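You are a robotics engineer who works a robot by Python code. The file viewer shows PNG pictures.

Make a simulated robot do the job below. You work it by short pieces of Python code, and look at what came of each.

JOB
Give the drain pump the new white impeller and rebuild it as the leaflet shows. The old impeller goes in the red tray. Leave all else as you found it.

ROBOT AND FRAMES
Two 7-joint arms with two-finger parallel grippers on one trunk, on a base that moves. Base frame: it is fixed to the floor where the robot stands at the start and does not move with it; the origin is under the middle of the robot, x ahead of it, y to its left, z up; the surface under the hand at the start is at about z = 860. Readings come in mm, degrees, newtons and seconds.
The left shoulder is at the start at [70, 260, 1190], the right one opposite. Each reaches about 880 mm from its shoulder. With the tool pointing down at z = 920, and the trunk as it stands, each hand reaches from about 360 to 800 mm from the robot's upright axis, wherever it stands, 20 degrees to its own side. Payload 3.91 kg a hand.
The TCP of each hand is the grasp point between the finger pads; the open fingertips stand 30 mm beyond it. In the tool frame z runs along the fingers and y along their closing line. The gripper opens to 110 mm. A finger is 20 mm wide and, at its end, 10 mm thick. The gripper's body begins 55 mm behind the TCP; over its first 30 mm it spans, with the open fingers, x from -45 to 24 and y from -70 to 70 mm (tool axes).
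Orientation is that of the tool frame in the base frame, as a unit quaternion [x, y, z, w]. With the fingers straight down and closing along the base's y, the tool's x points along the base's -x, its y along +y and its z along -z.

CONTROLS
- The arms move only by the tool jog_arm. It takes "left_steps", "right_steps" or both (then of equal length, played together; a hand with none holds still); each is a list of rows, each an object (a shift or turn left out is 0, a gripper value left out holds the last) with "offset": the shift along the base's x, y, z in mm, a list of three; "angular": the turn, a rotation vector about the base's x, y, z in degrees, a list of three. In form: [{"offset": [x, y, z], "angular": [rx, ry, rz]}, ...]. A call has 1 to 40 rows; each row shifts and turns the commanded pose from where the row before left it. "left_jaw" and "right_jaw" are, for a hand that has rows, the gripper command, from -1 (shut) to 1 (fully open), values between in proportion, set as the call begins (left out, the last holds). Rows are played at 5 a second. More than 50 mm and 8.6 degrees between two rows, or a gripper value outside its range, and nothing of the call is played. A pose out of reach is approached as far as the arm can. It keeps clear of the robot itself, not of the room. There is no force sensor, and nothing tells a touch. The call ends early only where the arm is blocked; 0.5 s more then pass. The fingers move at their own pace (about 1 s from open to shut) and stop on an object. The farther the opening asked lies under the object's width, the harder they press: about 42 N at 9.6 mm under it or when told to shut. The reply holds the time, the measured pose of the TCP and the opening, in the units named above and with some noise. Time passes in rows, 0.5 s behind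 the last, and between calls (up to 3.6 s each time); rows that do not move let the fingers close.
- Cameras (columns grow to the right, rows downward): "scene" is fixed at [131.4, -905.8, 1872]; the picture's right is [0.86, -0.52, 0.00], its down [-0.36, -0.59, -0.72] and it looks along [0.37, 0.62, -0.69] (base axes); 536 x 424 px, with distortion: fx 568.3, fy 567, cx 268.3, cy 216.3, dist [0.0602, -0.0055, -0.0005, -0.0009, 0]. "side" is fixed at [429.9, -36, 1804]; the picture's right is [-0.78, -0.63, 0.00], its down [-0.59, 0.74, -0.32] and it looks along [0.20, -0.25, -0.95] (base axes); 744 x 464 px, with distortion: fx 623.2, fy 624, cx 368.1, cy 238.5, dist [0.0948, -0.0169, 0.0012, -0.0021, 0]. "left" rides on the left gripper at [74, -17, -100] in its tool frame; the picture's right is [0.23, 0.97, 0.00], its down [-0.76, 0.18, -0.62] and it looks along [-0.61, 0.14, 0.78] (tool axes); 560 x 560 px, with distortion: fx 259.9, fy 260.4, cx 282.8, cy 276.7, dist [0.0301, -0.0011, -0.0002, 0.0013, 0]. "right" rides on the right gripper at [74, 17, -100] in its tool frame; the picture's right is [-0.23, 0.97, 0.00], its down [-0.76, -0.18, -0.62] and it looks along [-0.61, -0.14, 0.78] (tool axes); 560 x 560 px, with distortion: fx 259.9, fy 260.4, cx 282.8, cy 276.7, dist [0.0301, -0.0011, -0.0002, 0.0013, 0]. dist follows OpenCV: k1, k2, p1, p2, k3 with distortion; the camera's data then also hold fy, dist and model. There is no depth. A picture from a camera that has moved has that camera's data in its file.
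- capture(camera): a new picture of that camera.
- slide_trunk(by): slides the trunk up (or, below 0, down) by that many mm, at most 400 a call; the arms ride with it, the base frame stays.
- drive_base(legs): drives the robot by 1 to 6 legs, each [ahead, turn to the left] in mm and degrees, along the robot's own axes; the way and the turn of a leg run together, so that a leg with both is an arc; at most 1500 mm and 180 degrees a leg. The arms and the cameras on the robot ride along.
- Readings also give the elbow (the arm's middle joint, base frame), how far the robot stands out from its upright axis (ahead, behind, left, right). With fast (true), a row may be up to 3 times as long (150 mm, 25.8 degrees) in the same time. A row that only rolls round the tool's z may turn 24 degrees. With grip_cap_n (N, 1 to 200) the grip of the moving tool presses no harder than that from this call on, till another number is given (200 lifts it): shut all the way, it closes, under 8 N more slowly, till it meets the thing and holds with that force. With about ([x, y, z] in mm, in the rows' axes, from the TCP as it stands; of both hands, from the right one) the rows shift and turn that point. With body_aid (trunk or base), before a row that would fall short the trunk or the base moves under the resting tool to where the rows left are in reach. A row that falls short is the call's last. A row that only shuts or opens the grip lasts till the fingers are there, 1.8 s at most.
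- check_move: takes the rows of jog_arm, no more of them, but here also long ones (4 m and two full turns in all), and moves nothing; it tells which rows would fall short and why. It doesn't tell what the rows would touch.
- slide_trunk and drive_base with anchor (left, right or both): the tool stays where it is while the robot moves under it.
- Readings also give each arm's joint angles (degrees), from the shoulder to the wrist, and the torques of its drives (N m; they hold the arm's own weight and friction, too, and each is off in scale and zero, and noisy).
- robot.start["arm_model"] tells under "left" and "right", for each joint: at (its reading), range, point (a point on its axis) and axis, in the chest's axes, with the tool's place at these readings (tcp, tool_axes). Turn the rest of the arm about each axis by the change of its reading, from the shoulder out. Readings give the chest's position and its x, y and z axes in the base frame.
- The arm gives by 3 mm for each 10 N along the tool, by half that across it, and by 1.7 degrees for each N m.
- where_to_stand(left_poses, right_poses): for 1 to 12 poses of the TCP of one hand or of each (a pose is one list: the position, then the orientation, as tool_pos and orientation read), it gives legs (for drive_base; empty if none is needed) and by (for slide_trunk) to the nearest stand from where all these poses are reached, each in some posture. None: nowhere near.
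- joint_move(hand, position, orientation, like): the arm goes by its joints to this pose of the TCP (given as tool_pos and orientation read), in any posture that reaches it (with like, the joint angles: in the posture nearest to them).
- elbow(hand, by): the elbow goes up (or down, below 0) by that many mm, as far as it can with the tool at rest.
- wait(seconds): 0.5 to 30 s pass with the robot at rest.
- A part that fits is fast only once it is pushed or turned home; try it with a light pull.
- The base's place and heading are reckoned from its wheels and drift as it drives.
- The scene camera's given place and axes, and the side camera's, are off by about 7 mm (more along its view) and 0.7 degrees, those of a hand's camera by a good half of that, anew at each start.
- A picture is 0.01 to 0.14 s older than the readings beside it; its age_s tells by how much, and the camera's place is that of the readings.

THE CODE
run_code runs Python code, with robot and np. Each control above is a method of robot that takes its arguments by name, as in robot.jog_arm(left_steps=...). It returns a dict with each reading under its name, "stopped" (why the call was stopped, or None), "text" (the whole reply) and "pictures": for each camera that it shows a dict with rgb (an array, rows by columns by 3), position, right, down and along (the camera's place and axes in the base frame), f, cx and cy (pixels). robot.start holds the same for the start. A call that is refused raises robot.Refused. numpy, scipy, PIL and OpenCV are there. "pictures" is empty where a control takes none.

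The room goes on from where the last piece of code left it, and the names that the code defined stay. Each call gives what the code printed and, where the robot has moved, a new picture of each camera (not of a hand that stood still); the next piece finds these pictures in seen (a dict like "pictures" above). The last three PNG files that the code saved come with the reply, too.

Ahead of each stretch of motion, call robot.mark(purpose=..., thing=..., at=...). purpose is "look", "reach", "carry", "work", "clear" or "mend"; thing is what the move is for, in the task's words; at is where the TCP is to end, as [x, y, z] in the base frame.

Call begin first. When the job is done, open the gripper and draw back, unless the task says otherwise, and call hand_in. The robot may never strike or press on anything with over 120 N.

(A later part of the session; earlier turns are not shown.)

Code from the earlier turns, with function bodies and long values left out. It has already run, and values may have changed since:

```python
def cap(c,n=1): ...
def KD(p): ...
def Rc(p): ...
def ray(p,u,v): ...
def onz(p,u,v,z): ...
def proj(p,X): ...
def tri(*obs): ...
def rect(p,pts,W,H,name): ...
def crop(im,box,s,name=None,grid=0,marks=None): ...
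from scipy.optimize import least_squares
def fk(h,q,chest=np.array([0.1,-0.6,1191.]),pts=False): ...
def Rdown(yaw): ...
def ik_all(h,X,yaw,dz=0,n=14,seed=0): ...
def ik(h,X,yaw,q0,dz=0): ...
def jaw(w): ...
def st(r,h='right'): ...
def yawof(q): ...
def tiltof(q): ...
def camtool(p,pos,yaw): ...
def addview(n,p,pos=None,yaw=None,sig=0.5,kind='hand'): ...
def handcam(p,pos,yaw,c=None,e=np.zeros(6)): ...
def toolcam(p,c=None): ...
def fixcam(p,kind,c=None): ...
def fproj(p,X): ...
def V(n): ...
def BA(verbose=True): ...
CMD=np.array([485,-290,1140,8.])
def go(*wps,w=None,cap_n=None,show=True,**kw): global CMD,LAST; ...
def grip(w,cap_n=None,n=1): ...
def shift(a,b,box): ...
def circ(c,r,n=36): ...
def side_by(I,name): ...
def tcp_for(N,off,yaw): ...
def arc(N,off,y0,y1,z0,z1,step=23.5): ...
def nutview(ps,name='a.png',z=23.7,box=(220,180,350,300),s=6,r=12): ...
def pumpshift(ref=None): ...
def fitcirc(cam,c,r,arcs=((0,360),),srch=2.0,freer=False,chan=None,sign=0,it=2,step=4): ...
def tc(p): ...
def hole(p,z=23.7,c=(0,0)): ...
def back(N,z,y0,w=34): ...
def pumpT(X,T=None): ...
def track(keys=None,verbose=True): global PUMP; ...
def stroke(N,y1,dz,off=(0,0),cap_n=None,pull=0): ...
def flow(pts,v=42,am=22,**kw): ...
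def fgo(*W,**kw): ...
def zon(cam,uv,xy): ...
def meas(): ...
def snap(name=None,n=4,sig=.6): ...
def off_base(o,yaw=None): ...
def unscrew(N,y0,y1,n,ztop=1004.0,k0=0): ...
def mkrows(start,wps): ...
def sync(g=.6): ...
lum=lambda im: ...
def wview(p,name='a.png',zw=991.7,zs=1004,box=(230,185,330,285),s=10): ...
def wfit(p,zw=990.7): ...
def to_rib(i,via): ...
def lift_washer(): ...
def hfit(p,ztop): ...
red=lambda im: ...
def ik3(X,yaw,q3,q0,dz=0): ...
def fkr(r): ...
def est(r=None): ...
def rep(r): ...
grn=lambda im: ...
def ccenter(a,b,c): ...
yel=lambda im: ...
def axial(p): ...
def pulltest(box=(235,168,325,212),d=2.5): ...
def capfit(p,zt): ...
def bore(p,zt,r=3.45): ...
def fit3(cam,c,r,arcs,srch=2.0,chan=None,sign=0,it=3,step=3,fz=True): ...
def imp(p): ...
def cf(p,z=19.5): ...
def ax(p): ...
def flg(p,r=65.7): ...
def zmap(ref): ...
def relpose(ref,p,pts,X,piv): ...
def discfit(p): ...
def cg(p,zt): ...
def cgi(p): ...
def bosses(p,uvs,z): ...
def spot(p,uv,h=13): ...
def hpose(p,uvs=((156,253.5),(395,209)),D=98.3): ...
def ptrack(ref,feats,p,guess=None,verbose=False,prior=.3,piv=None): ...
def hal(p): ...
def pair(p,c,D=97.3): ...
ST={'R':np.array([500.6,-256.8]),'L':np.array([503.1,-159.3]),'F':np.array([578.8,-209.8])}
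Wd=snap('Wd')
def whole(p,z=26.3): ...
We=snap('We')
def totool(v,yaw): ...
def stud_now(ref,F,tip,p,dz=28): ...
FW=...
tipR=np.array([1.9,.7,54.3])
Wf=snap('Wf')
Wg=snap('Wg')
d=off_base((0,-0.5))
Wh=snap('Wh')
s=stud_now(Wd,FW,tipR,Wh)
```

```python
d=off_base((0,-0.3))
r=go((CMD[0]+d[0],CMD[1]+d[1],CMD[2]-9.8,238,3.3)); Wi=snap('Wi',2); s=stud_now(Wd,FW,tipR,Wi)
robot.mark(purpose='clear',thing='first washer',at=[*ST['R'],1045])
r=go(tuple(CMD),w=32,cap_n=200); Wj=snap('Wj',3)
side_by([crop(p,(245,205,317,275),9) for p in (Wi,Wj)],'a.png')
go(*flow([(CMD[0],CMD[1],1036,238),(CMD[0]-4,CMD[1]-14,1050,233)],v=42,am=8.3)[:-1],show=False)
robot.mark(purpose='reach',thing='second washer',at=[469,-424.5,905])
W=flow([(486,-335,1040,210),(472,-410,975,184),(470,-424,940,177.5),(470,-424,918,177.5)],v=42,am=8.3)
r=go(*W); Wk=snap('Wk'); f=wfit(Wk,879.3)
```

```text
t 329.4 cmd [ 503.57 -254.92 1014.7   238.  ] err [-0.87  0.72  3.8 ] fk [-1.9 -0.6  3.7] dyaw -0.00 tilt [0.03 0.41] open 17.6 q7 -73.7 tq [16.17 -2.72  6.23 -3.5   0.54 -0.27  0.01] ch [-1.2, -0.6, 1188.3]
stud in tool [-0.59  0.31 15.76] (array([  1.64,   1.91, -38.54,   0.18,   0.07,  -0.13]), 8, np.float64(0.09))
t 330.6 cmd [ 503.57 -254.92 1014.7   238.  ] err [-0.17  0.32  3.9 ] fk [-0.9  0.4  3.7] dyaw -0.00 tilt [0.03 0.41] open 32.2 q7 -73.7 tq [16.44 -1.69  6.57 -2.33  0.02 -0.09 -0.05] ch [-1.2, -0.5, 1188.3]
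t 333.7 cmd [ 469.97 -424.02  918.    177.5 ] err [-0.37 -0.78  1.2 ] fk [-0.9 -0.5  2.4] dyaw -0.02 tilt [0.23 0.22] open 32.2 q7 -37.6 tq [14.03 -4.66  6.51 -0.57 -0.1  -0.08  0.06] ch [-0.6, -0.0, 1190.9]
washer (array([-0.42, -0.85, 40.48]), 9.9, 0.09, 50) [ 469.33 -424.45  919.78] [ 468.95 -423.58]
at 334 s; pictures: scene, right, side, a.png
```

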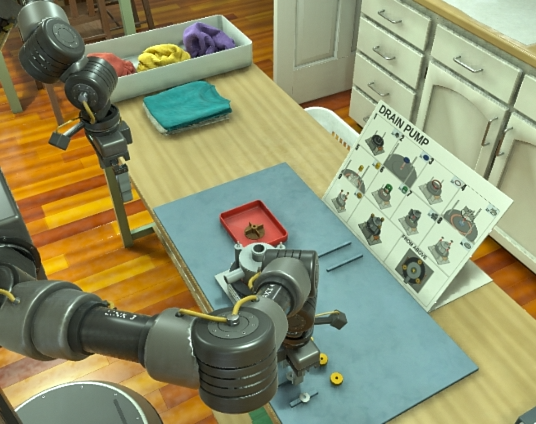

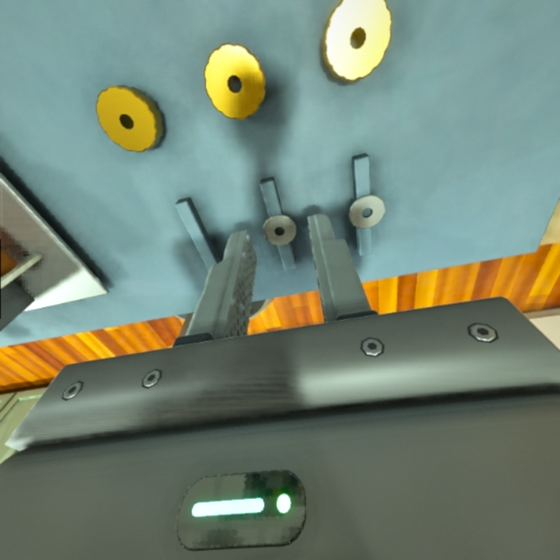

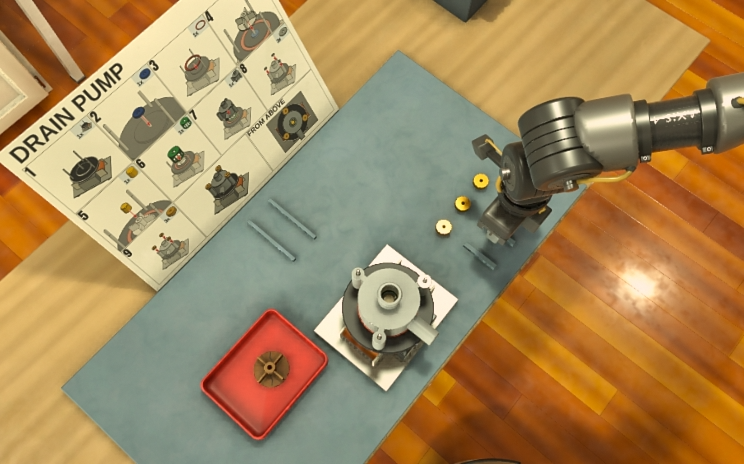

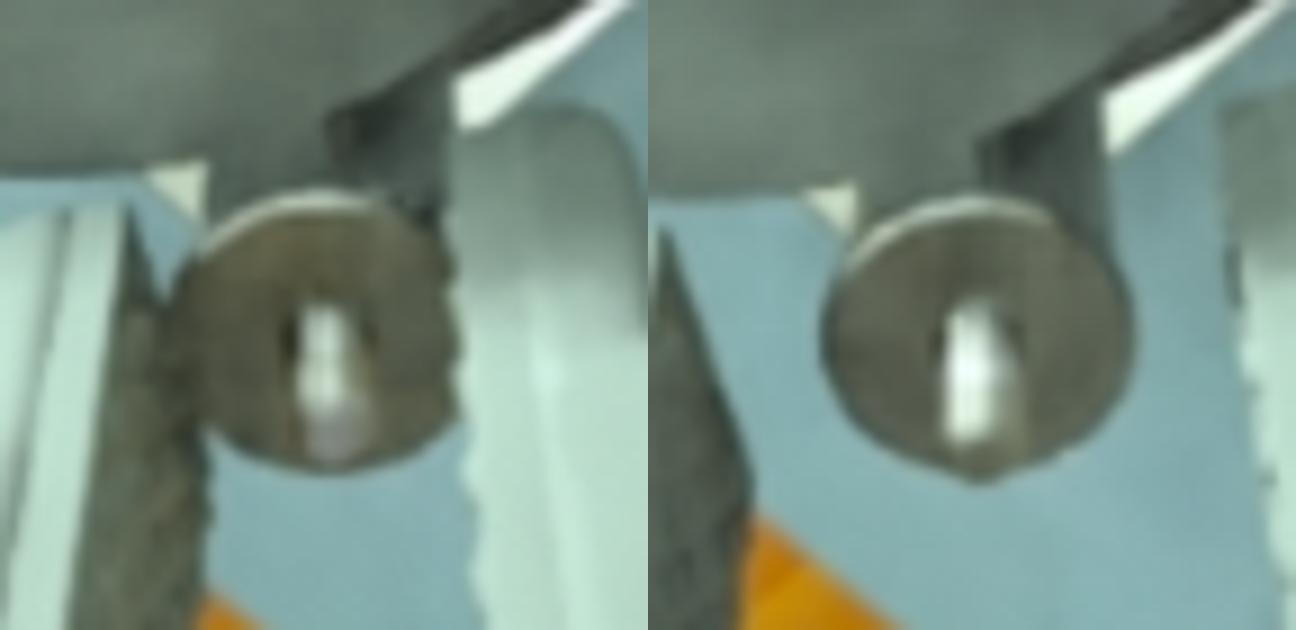

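```python
d=off_base((-0.7,-1.0))
r=go((CMD[0]+d[0],CMD[1]+d[1],CMD[2]-14.6,177.5,16)); Wl=snap('Wl'); f=wfit(Wl,879.3)
def pinch(f,yawdz=0):
    d=off_base(.7*(f[0][:2]-[0,.15])); dz=.7*(25.8-f[0][2])
    r=go((CMD[0]+d[0],CMD[1]+d[1],CMD[2]+dz,CMD[3]),w=0,cap_n=10); assert 17<r['right_opening']<21
    p=snap(); g=wfit(p,879.3); z=p['tcp'][2]-879.3
    h=fitcirc(tc(p),[g[0][0],g[0][1],z],2.8,srch=1.5,freer=True,chan=lum,sign=1,it=3); print('hole',h); return p,h[0]
```

```text
t 334.4 cmd [ 469.27 -423.02  903.4   177.5 ] err [-2.77 -0.38  3.2 ] fk [-2.2  0.1  3.7] dyaw 0.21 tilt [0.   0.23] open 32.2 q7 -37.3 tq [13.53 -3.72  6.1  -1.16  0.13 -0.12 -0.02] ch [-0.6, -0.4, 1190.8]
washer (array([ 1.71,  1.16, 27.83]), 9.9, 0.09, 50) [ 467.28 -423.49  907.13] [ 468.94 -424.73]
at 334 s; pictures: scene, right, side
```

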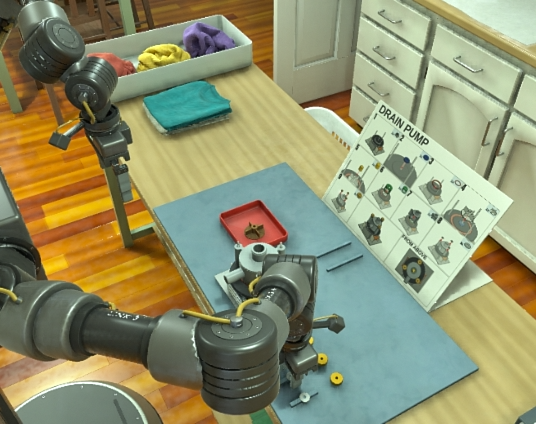

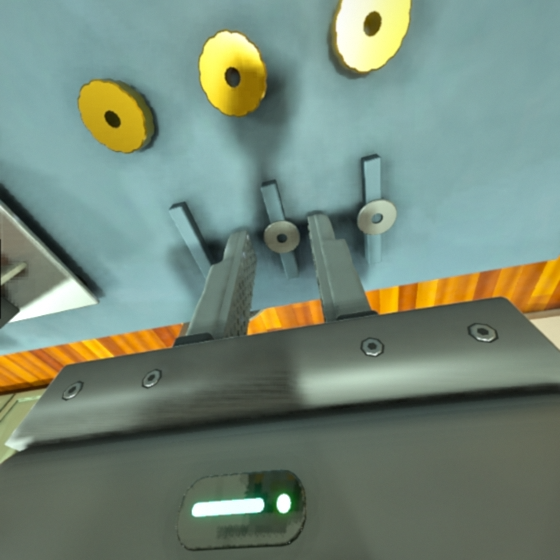

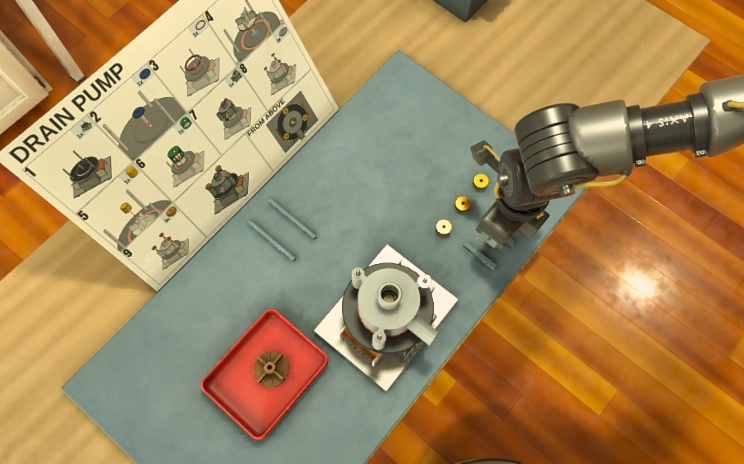

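```python
Wm,hw=pinch(f)
assert 24.3<hw[2]<27.2
robot.mark(purpose='carry',thing='second washer',at=[*ST['L'],1018])
S_=ST['L']+[1.5,-.5]
W=flow([(CMD[0],CMD[1],930,177),(472,-385,1025,165),(488,-275,1066,140),(501,-180,1064,121),(*S_,1054,118)],v=36,am=8.3)
r=go((*CMD[:2],CMD[2]+4,177.5),*W[1:]); Wn=snap('Wn'); print(Wn['tcp'],whole(Wn,hw[2]))
crop(Wn,(100,0,420,290),3.6,'a.png',grid=20)
crop(Wn,(258,190,306,260),13,'b.png',grid=5)
```

```text
t 335.7 cmd [ 470.47 -423.82  902.    177.5 ] err [-1.37 -0.88  2.2 ] fk [-1.3 -0.1  3. ] dyaw 0.21 tilt [0.12 0.34] open 18.1 q7 -37.9 tq [14.27 -3.58  5.36 -0.85 -0.06 -0.2   0.01] ch [-0.7, -0.1, 1190.8]
washer (array([-0.13, -0.14, 25.24]), 9.9, 0.34, 50) [ 469.59 -424.23  904.54] [ 469.47 -424.08]
hole (array([-0.35,  0.09, 25.24]), 2.78, 0.04, 90)
t 338.7 cmd [ 504.57 -159.82 1054.    118.  ] err [-0.07  0.12  2.8 ] fk [-1.4  0.2  3.8] dyaw 0.25 tilt [0.41 0.02] open 18.0 q7 55.8 tq [16.76  0.49  6.08 -2.75  0.14 -0.1   0.03] ch [-0.5, -0.5, 1190.4]
[ 503.5  -159.75 1057.33] (array([ 0.12,  0.1 , 25.24]), 9.9, 0.13, 50)
at 339 s; pictures: scene, right, side, a.png, b.png
```

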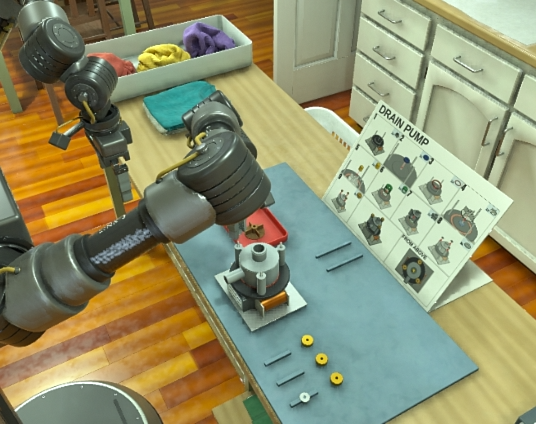

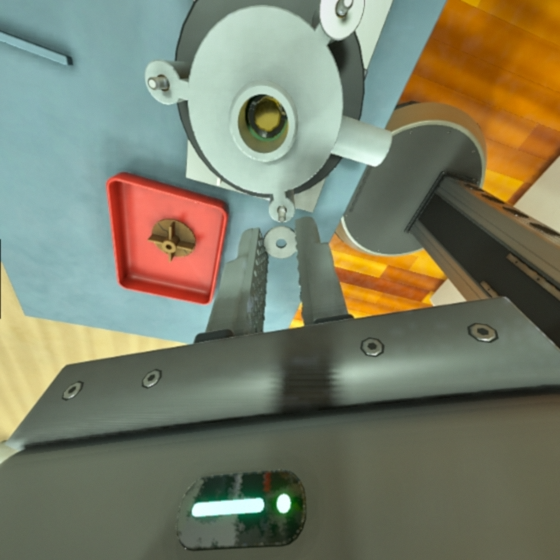

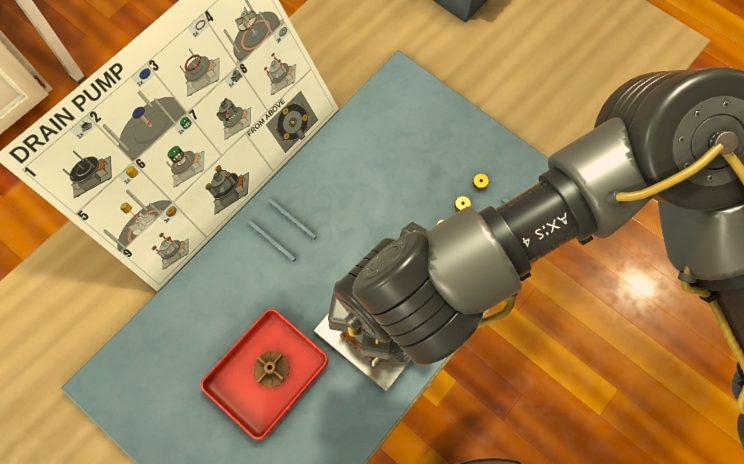

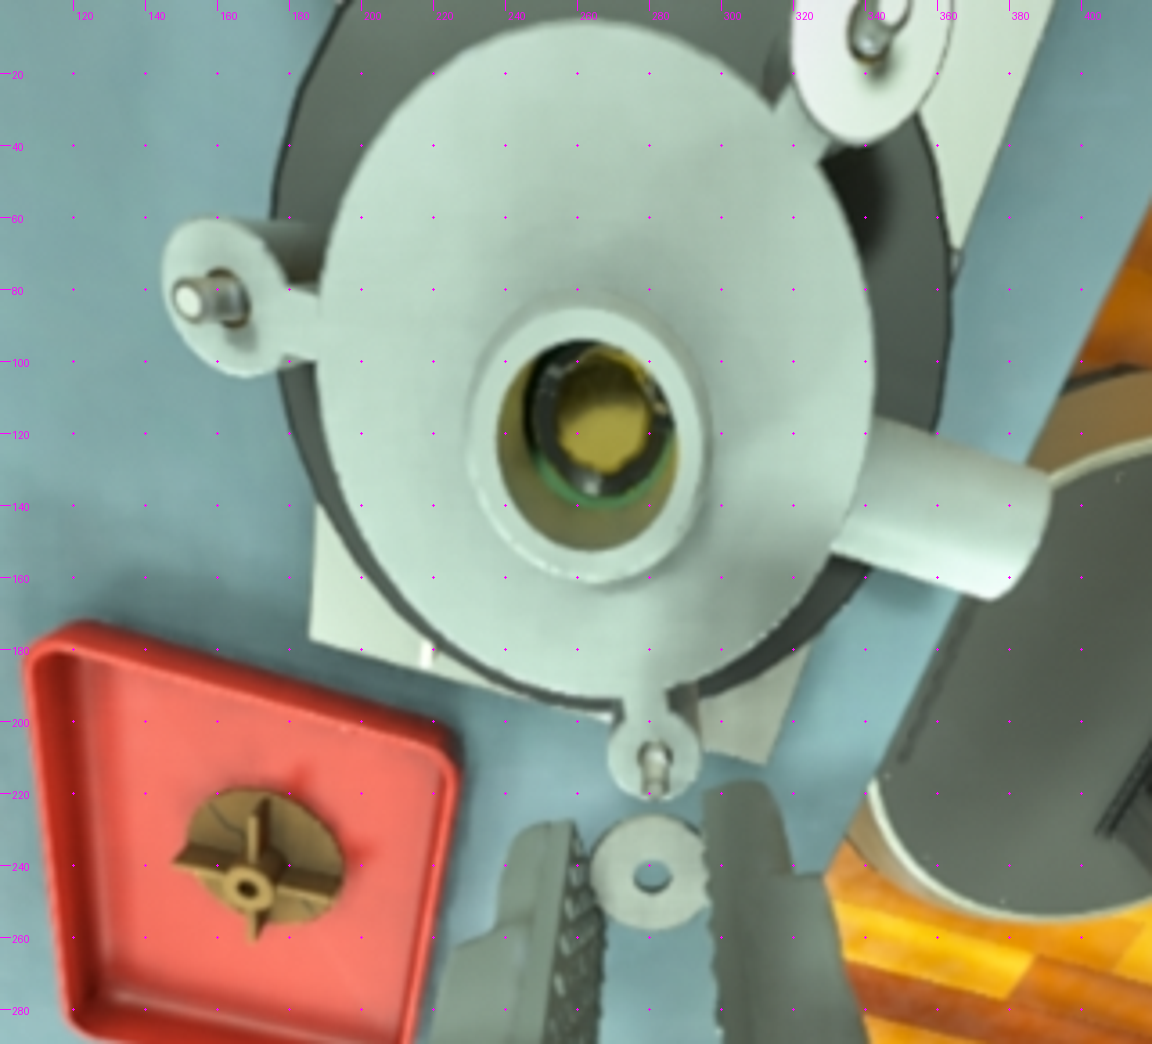

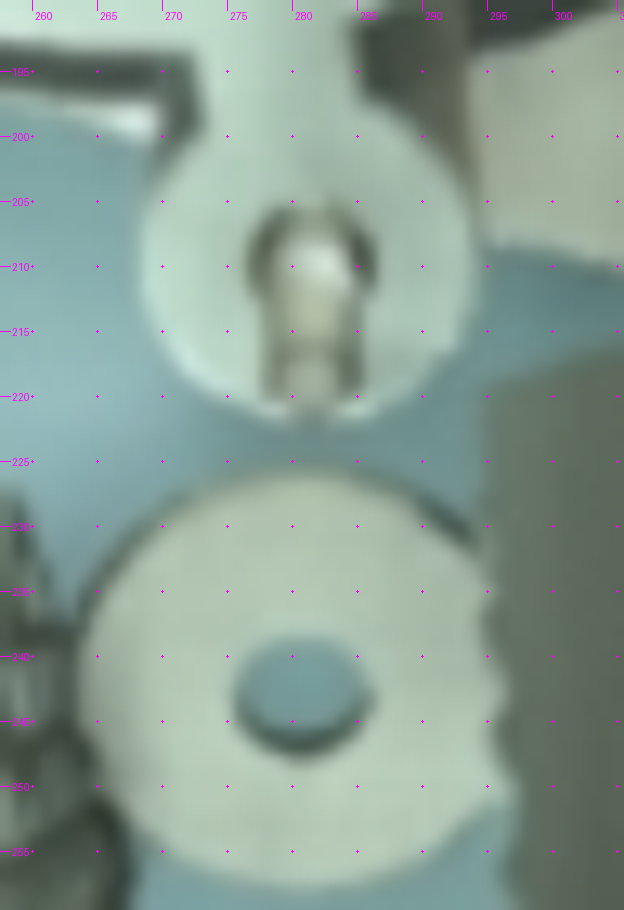

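```python
def tipz(p,a,b,D):
    t=tc(p); z=least_squares(lambda z:np.linalg.norm(onz(t,*a,z[0])-onz(t,*b,z[0]))-D,[50.]).x[0]; return z
t=tc(Wn); z=tipz(Wn,(281.5,219.3),(151.8,83.2),90.6); z2=Wn['tcp'][2]-1003.1; print(z,z2); z=(z+z2)/2
tipL=onz(t,281.5,219.3,z); print(tipL,onz(t,281.4,209.8,z+14.6))
FWL=[((151.8,83.2),1003.3,5),((186,177),874,5),((312,211),874,5),((376,164),957,7),((188,82),988,5),((188,99),988,5),((263,152),1014,7),((238,120),1014,7),((262,94),1014,7),((288,125),1014,6),((315,30),988,6),((325,44),988,6),((160,62),988,6)]
d=off_base(.85*(tipL[:2]-hw[:2])); dz=hw[2]+2.3+2.6-tipL[2]
r=go((CMD[0]+d[0],CMD[1]+d[1],CMD[2]+dz,118,9)); Wo=snap('Wo'); s=stud_now(Wn,FWL,tipL,Wo); print('need',s[:2]-hw[:2],'gap',s[2]-hw[2]-2.3)
crop(Wo,(255,212,307,262),14,'b.png',grid=5,marks=fproj(tc(Wo),circ(s,2.25,16)))
```

```text
53.29359222461238 54.229975238264956
[ 0.07  0.6  53.76] [ 0.    0.48 68.36]
t 339.7 cmd [ 504.37 -160.32 1030.4   118.  ] err [0.23 1.42 2.7 ] fk [-0.8  0.7  3.5] dyaw 0.41 tilt [0.41 0.02] open 18.0 q7 56.2 tq [16.3   0.04  6.23 -2.77 -0.03 -0.18  0.07] ch [-0.6, -0.2, 1190.4]
stud in tool [-1.09  0.81 29.35] (array([  0.73,  -0.92, -24.41,   0.08,  -0.13,   0.1 ]), 13, np.float64(0.24))
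need [-0.73  0.72] gap 1.8157731444368403
at 340 s; pictures: scene, right, side, b.png
```

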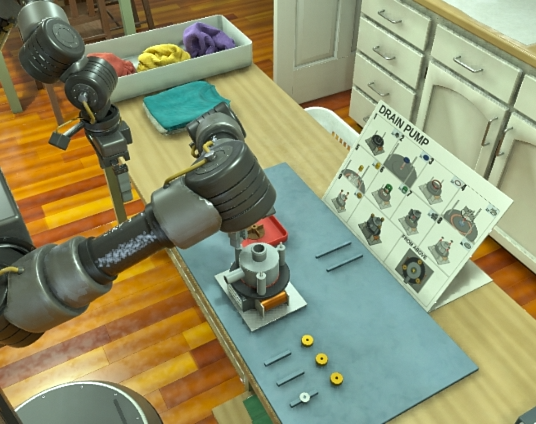

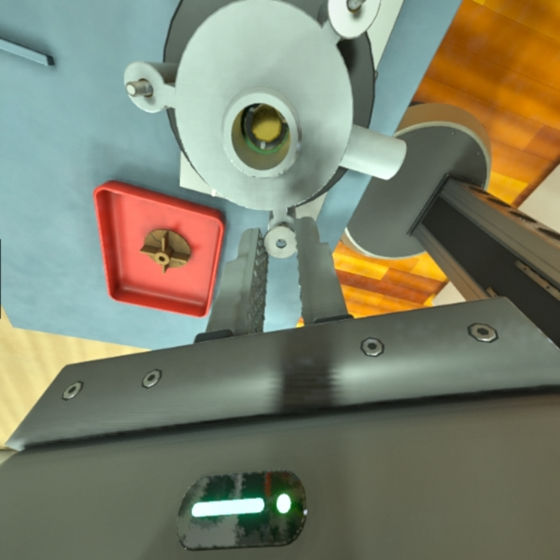

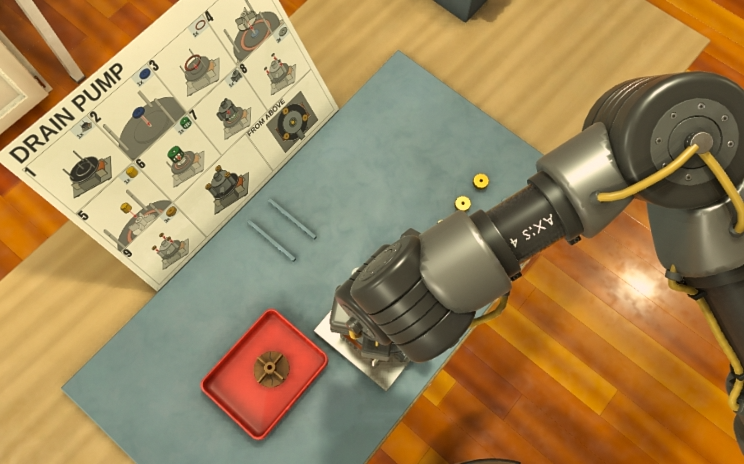

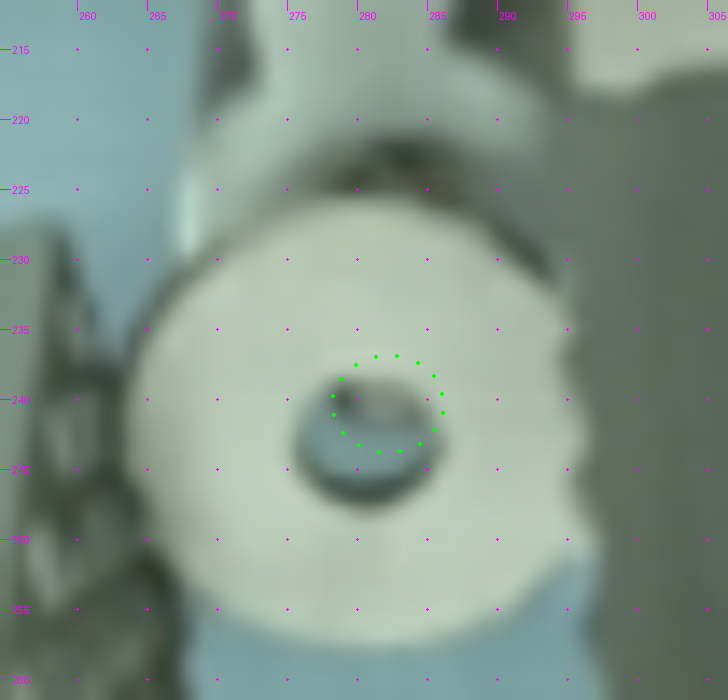

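```python
d=off_base((-0.2,0.5))
r=go((CMD[0]+d[0],CMD[1]+d[1],CMD[2]-1.5,118)); Wp=snap('Wp'); s=stud_now(Wn,FWL,tipL,Wp); print('need',s[:2]-hw[:2],'gap',s[2]-hw[2]-2.3)
crop(Wp,(255,212,307,262),14,'b.png',grid=5,marks=fproj(tc(Wp),circ(s,2.25,16)))
```

```text
t 340.4 cmd [ 503.87 -160.42 1028.9   118.  ] err [-0.07 -1.58  1.8 ] fk [-1.2  0.2  3.6] dyaw 0.41 tilt [0.41 0.02] open 18.0 q7 56.4 tq [16.03 -0.03  6.21 -2.55  0.04 -0.13  0.03] ch [-0.7, -0.2, 1190.4]
stud in tool [-1.66 -0.48 28.02] (array([ -0.13,  -2.03, -25.74,   0.09,  -0.11,   0.09]), 12, np.float64(0.2))
need [-1.31 -0.56] gap 0.48577314443684205
at 340 s; pictures: scene, side, b.png
```

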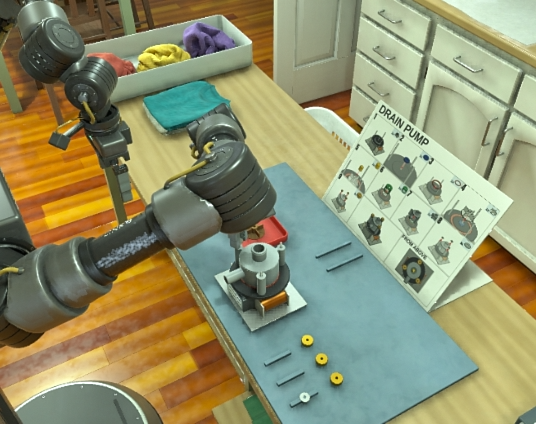

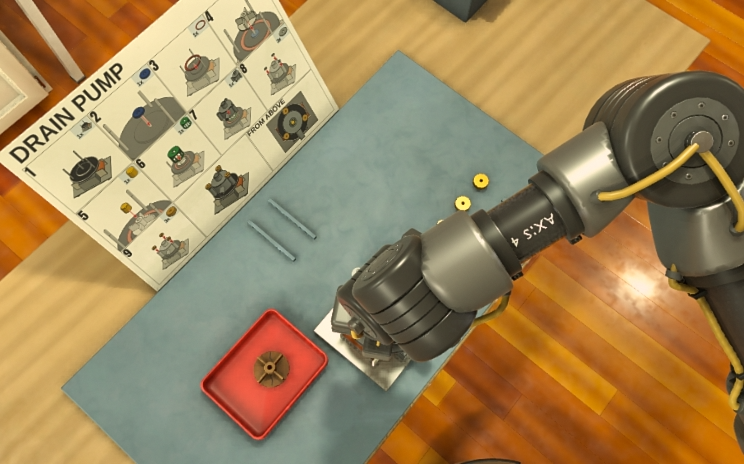

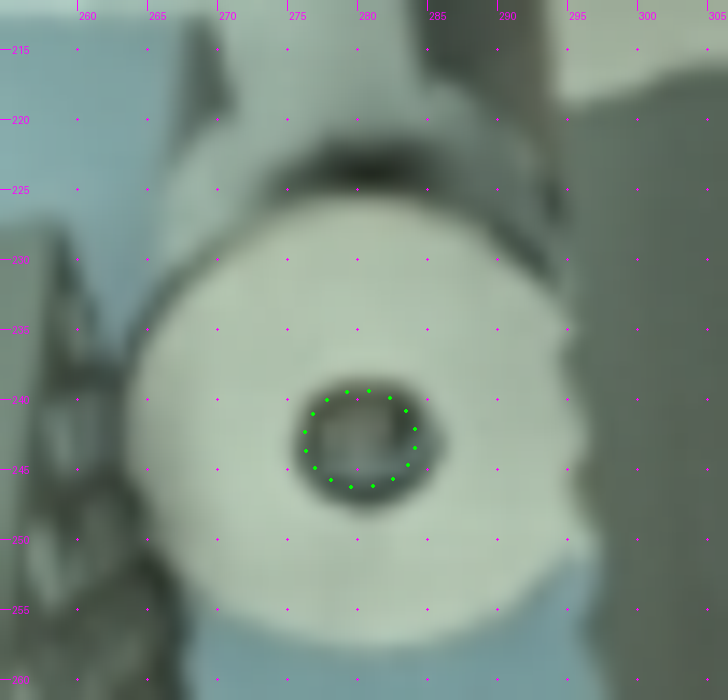

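```python
d=off_base((-0.5,-0.3))
r=go((CMD[0]+d[0],CMD[1]+d[1],CMD[2],118)); Wq=snap('Wq'); s=stud_now(Wn,FWL,tipL,Wq); need=s[:2]-hw[:2]+[.7,0]; print('need',need,'gap',s[2]-hw[2]-2.3)
ims=[crop(Wq,(255,212,307,262),12,None,grid=5,marks=fproj(tc(Wq),circ(s+[.7,0,0],2.25,16)))]
if np.linalg.norm(need)<.6:
    r=go((CMD[0],CMD[1],CMD[2]-4.5,118,2.3)); Wr=snap('Wr'); s=stud_now(Wn,FWL,tipL,Wr)
    ims.append(crop(Wr,(255,212,307,262),12,None,grid=5,marks=fproj(tc(Wr),circ(s+[.7,0,0],2.25,16))))
side_by(ims,'b.png')
```

```text
t 341.0 cmd [ 503.87 -159.82 1028.9   118.  ] err [-0.17  0.02  2.1 ] fk [-0.4  0.6  3.7] dyaw 0.41 tilt [0.41 0.02] open 18.0 q7 56.4 tq [16.95 -0.13  6.17 -3.28 -0.08 -0.12 -0.03] ch [-0.6, -0.2, 1190.4]
stud in tool [-0.57  0.21 27.49] (array([ -0.04,  -0.75, -26.27,   0.16,  -0.69,   0.09]), 13, np.float64(0.15))
need [0.48 0.12] gap -0.044226855563159084
t 341.7 cmd [ 503.87 -159.82 1024.4   118.  ] err [-0.67  0.82  2.6 ] fk [-1.3  0.8  2.7] dyaw 0.41 tilt [0.41 0.02] open 18.0 q7 56.6 tq [16.24 -0.31  5.88 -3.35  0.01 -0.07  0.  ] ch [-0.6, -0.1, 1190.4]
stud in tool [ 0.09 -0.26 23.16] (array([ -0.76,  -0.39, -30.6 ,   0.05,  -0.27,   0.16]), 13, np.float64(0.21))
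at 342 s; pictures: scene, right, side, b.png
```

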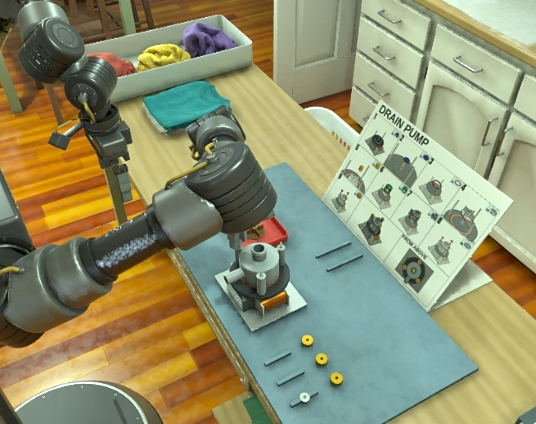

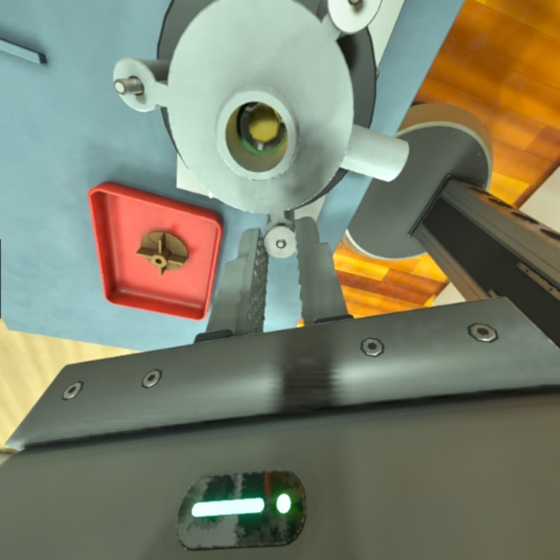

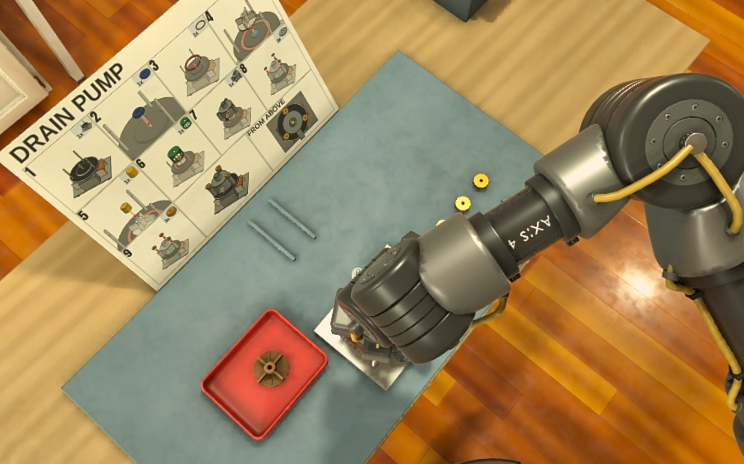

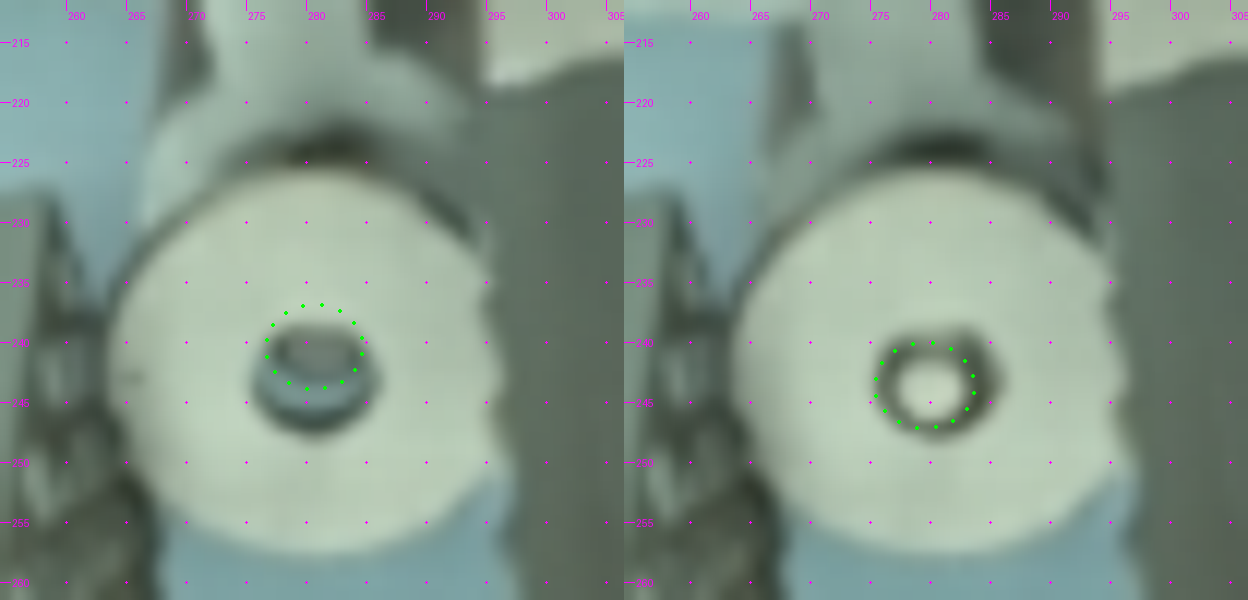

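```python
d=off_base((0.2,-0.2))
r=go((CMD[0]+d[0],CMD[1]+d[1],CMD[2]-9,118,3.1)); Ws=snap('Ws',2)
robot.mark(purpose='clear',thing='second washer',at=[*ST['L'],1055])
r=go(tuple(CMD),w=32,cap_n=200); Wt=snap('Wt',3)
side_by([crop(p,(245,205,317,275),9) for p in (Ws,Wt)],'a.png')
go(*flow([(CMD[0],CMD[1],1040,118),(CMD[0]-4,CMD[1]-10,1057,121)],v=42,am=8.3)[:-1],show=False)
robot.mark(purpose='reach',thing='third washer',at=[465.7,-474.9,905])
W=flow([(486,-275,1058,142),(472,-400,1010,166),(467,-470,945,177.5),(466.7,-474.7,916,177.5)],v=42,am=8.3)
r=go(*W); Wu=snap('Wu'); f=wfit(Wu,879.3)
```

```text
t 342.6 cmd [ 504.17 -159.92 1015.4   118.  ] err [-1.07  0.62  2.1 ] fk [-1.2  0.7  3.4] dyaw 0.41 tilt [0.41 0.02] open 18.0 q7 56.7 tq [16.76 -0.7   5.79 -2.49  0.02 -0.03 -0.02] ch [-0.7, -0.1, 1190.4]
t 343.6 cmd [ 504.17 -159.92 1015.4   118.  ] err [-0.77  0.62  1.9 ] fk [-0.6  1.1  1.8] dyaw 0.41 tilt [0.41 0.02] open 31.9 q7 56.9 tq [16.98 -0.01  5.93 -3.15 -0.07 -0.07  0.  ] ch [-0.4, -0.5, 1188.4]
t 347.2 cmd [ 466.67 -474.72  916.    177.5 ] err [ 0.53 -1.58  1.  ] fk [ 1.5 -2.1  2.1] dyaw 0.09 tilt [0.23 0.11] open 31.9 q7 -47.2 tq [13.74 -4.47  6.36 -0.56  0.08 -0.11 -0.02] ch [-0.3, -0.5, 1187.7]
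washer (array([-0.7 , -1.51, 39.01]), 9.9, 0.15, 50) [ 468.14 -476.52  918.31] [ 467.5  -474.98]
at 347 s; pictures: scene, right, side, a.png
```

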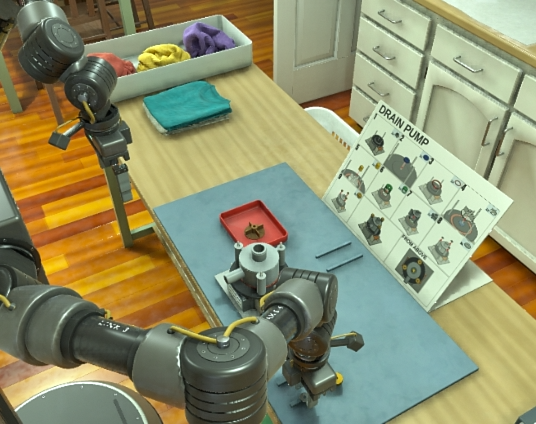

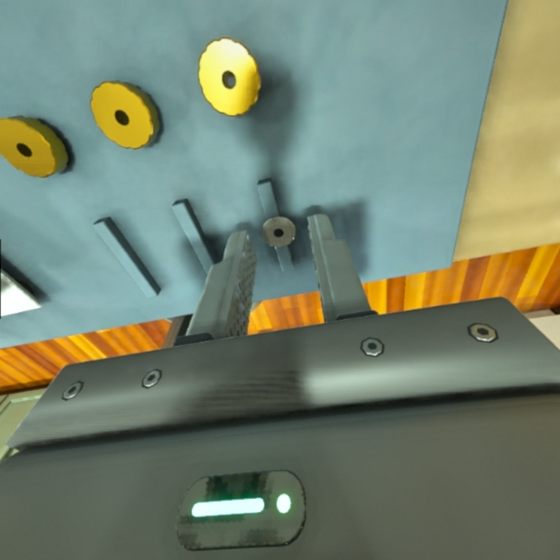

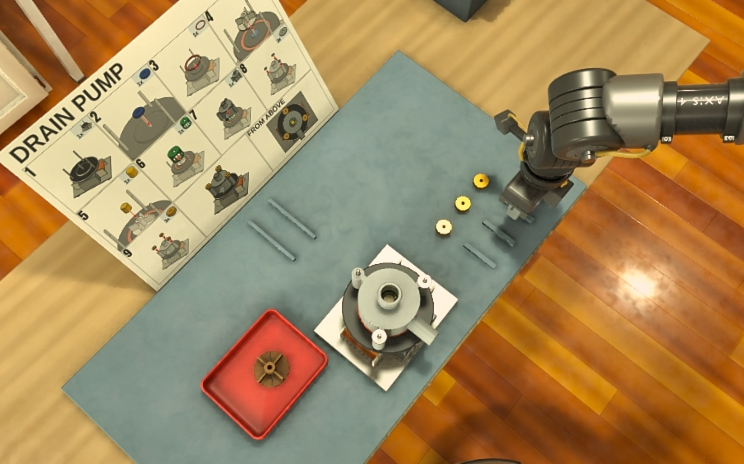

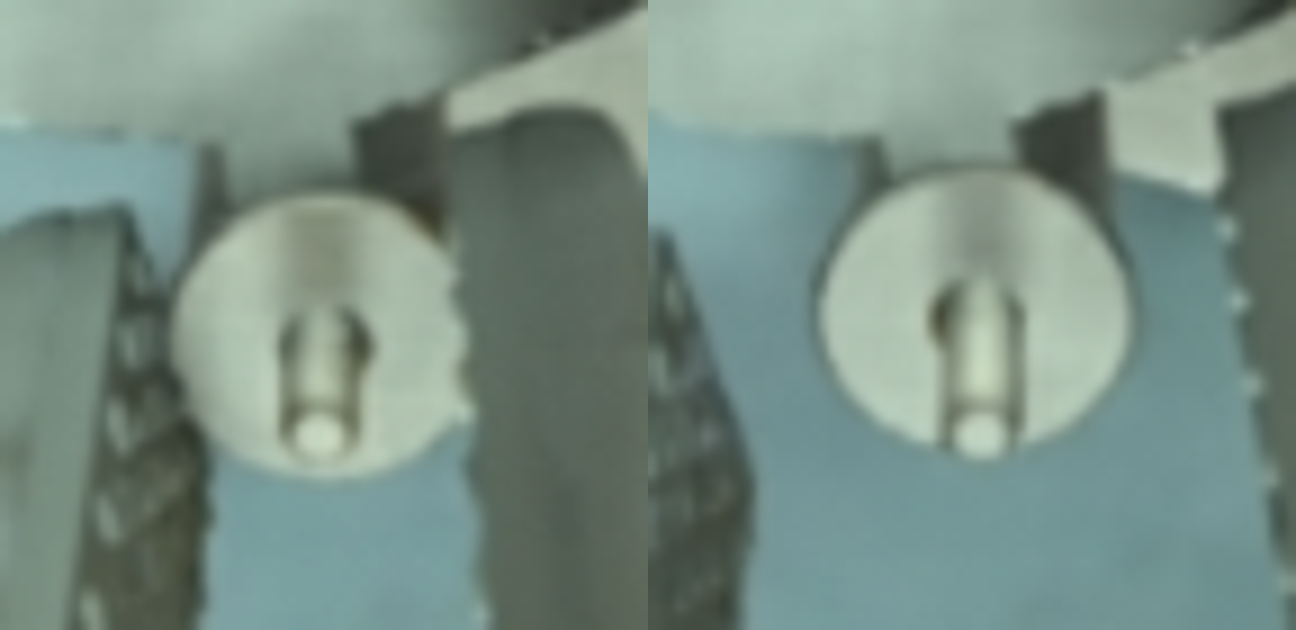

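```python
d=off_base((-0.6,-1.2))
r=go((CMD[0]+d[0],CMD[1]+d[1],CMD[2]-13.2,177.5,16)); Wv=snap('Wv'); f=wfit(Wv,879.3)
```

```text
t 347.9 cmd [ 466.17 -473.52  902.8   177.5 ] err [ 0.73 -0.08  1.7 ] fk [ 1.9 -1.3  1.9] dyaw 0.09 tilt [0.23 0.11] open 31.9 q7 -47.4 tq [14.18 -4.06  6.73 -0.27 -0.04 -0.01  0.02] ch [0.3, -0.9, 1188.9]
washer (array([-0.7 ,  0.84, 25.75]), 9.9, 0.09, 50) [ 467.69 -474.34  905.05] [ 466.95 -475.15]
at 348 s; pictures: scene, right, side
```

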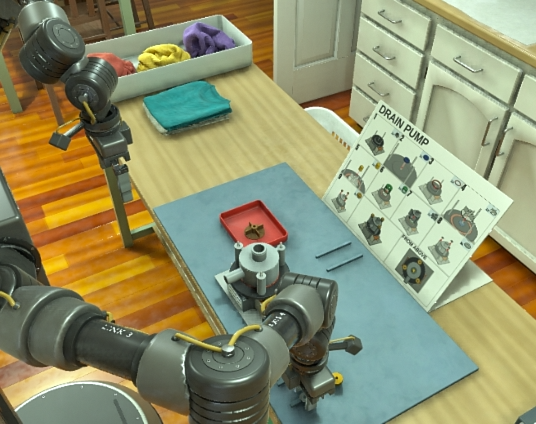

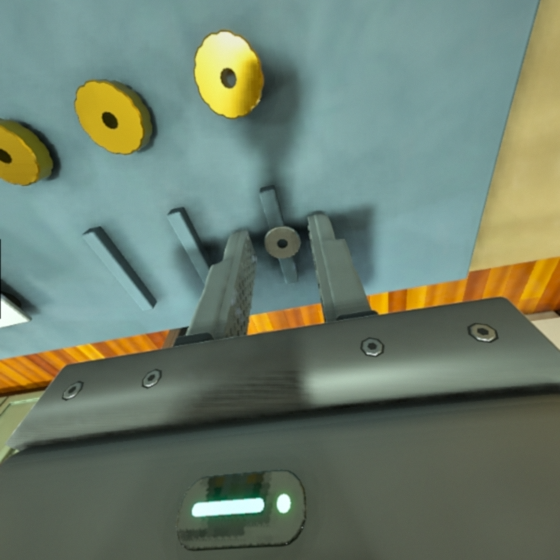

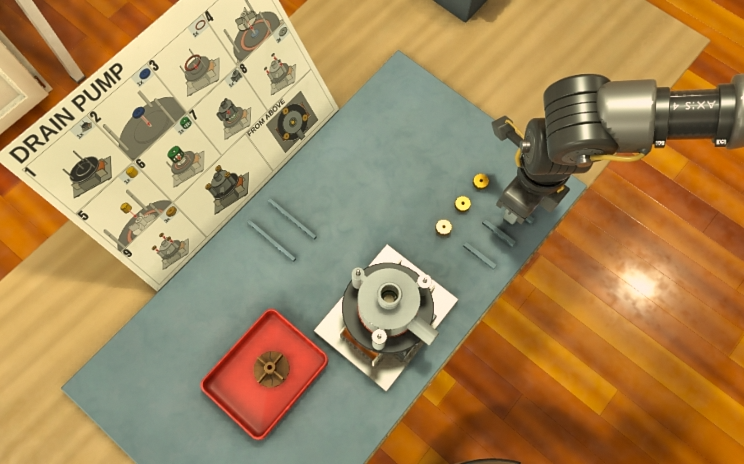

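```python
Ww,hw=pinch(f)
assert 24.3<hw[2]<27.2
robot.mark(purpose='carry',thing='third washer',at=[*ST['F'],1018])
S_=ST['F']+[1.2,0]
W=flow([(CMD[0],CMD[1],930,177.5),(492,-425,1015,177.6),(550,-300,1062,177.8),(577,-226,1062,178),(*S_,1053,178)],v=36,am=8.3)
r=go((*CMD[:2],CMD[2]+4,177.5),*W[1:]); Wx=snap('Wx'); print(Wx['tcp'],whole(Wx,hw[2]))
crop(Wx,(100,60,460,360),3.4,'a.png',grid=20)
crop(Wx,(258,190,306,260),13,'b.png',grid=5)
```

```text
t 349.8 cmd [ 465.67 -474.02  902.8   177.5 ] err [-0.27 -0.38  2.  ] fk [ 1.5 -0.4  2.4] dyaw 0.09 tilt [0.35 0.22] open 19.3 q7 -47.5 tq [12.88 -4.06  6.13 -1.38  0.13 -0.1   0.02] ch [-0.0, -0.5, 1189.0]
washer (array([ 0.59, -0.45, 26.06]), 9.9, 0.22, 50) [ 466.39 -474.85  905.36] [ 467.   -474.43]
hole (array([ 0.57, -0.  , 26.06]), 2.71, 0.02, 90)
t 352.7 cmd [ 579.97 -209.82 1053.    178.  ] err [-0.67 -1.88  7.  ] fk [-2.3  0.4  6.9] dyaw -0.06 tilt [0.12 0.11] open 19.3 q7 -24.4 tq [18.88 -0.19  6.29 -3.2   0.13 -0.12  0.03] ch [-0.4, 0.3, 1190.0]
[ 578.19 -210.53 1060.  ] (array([ 0.9 , -0.1 , 26.06]), 9.9, 0.22, 50)
at 353 s; pictures: scene, right, side, a.png, b.png
```

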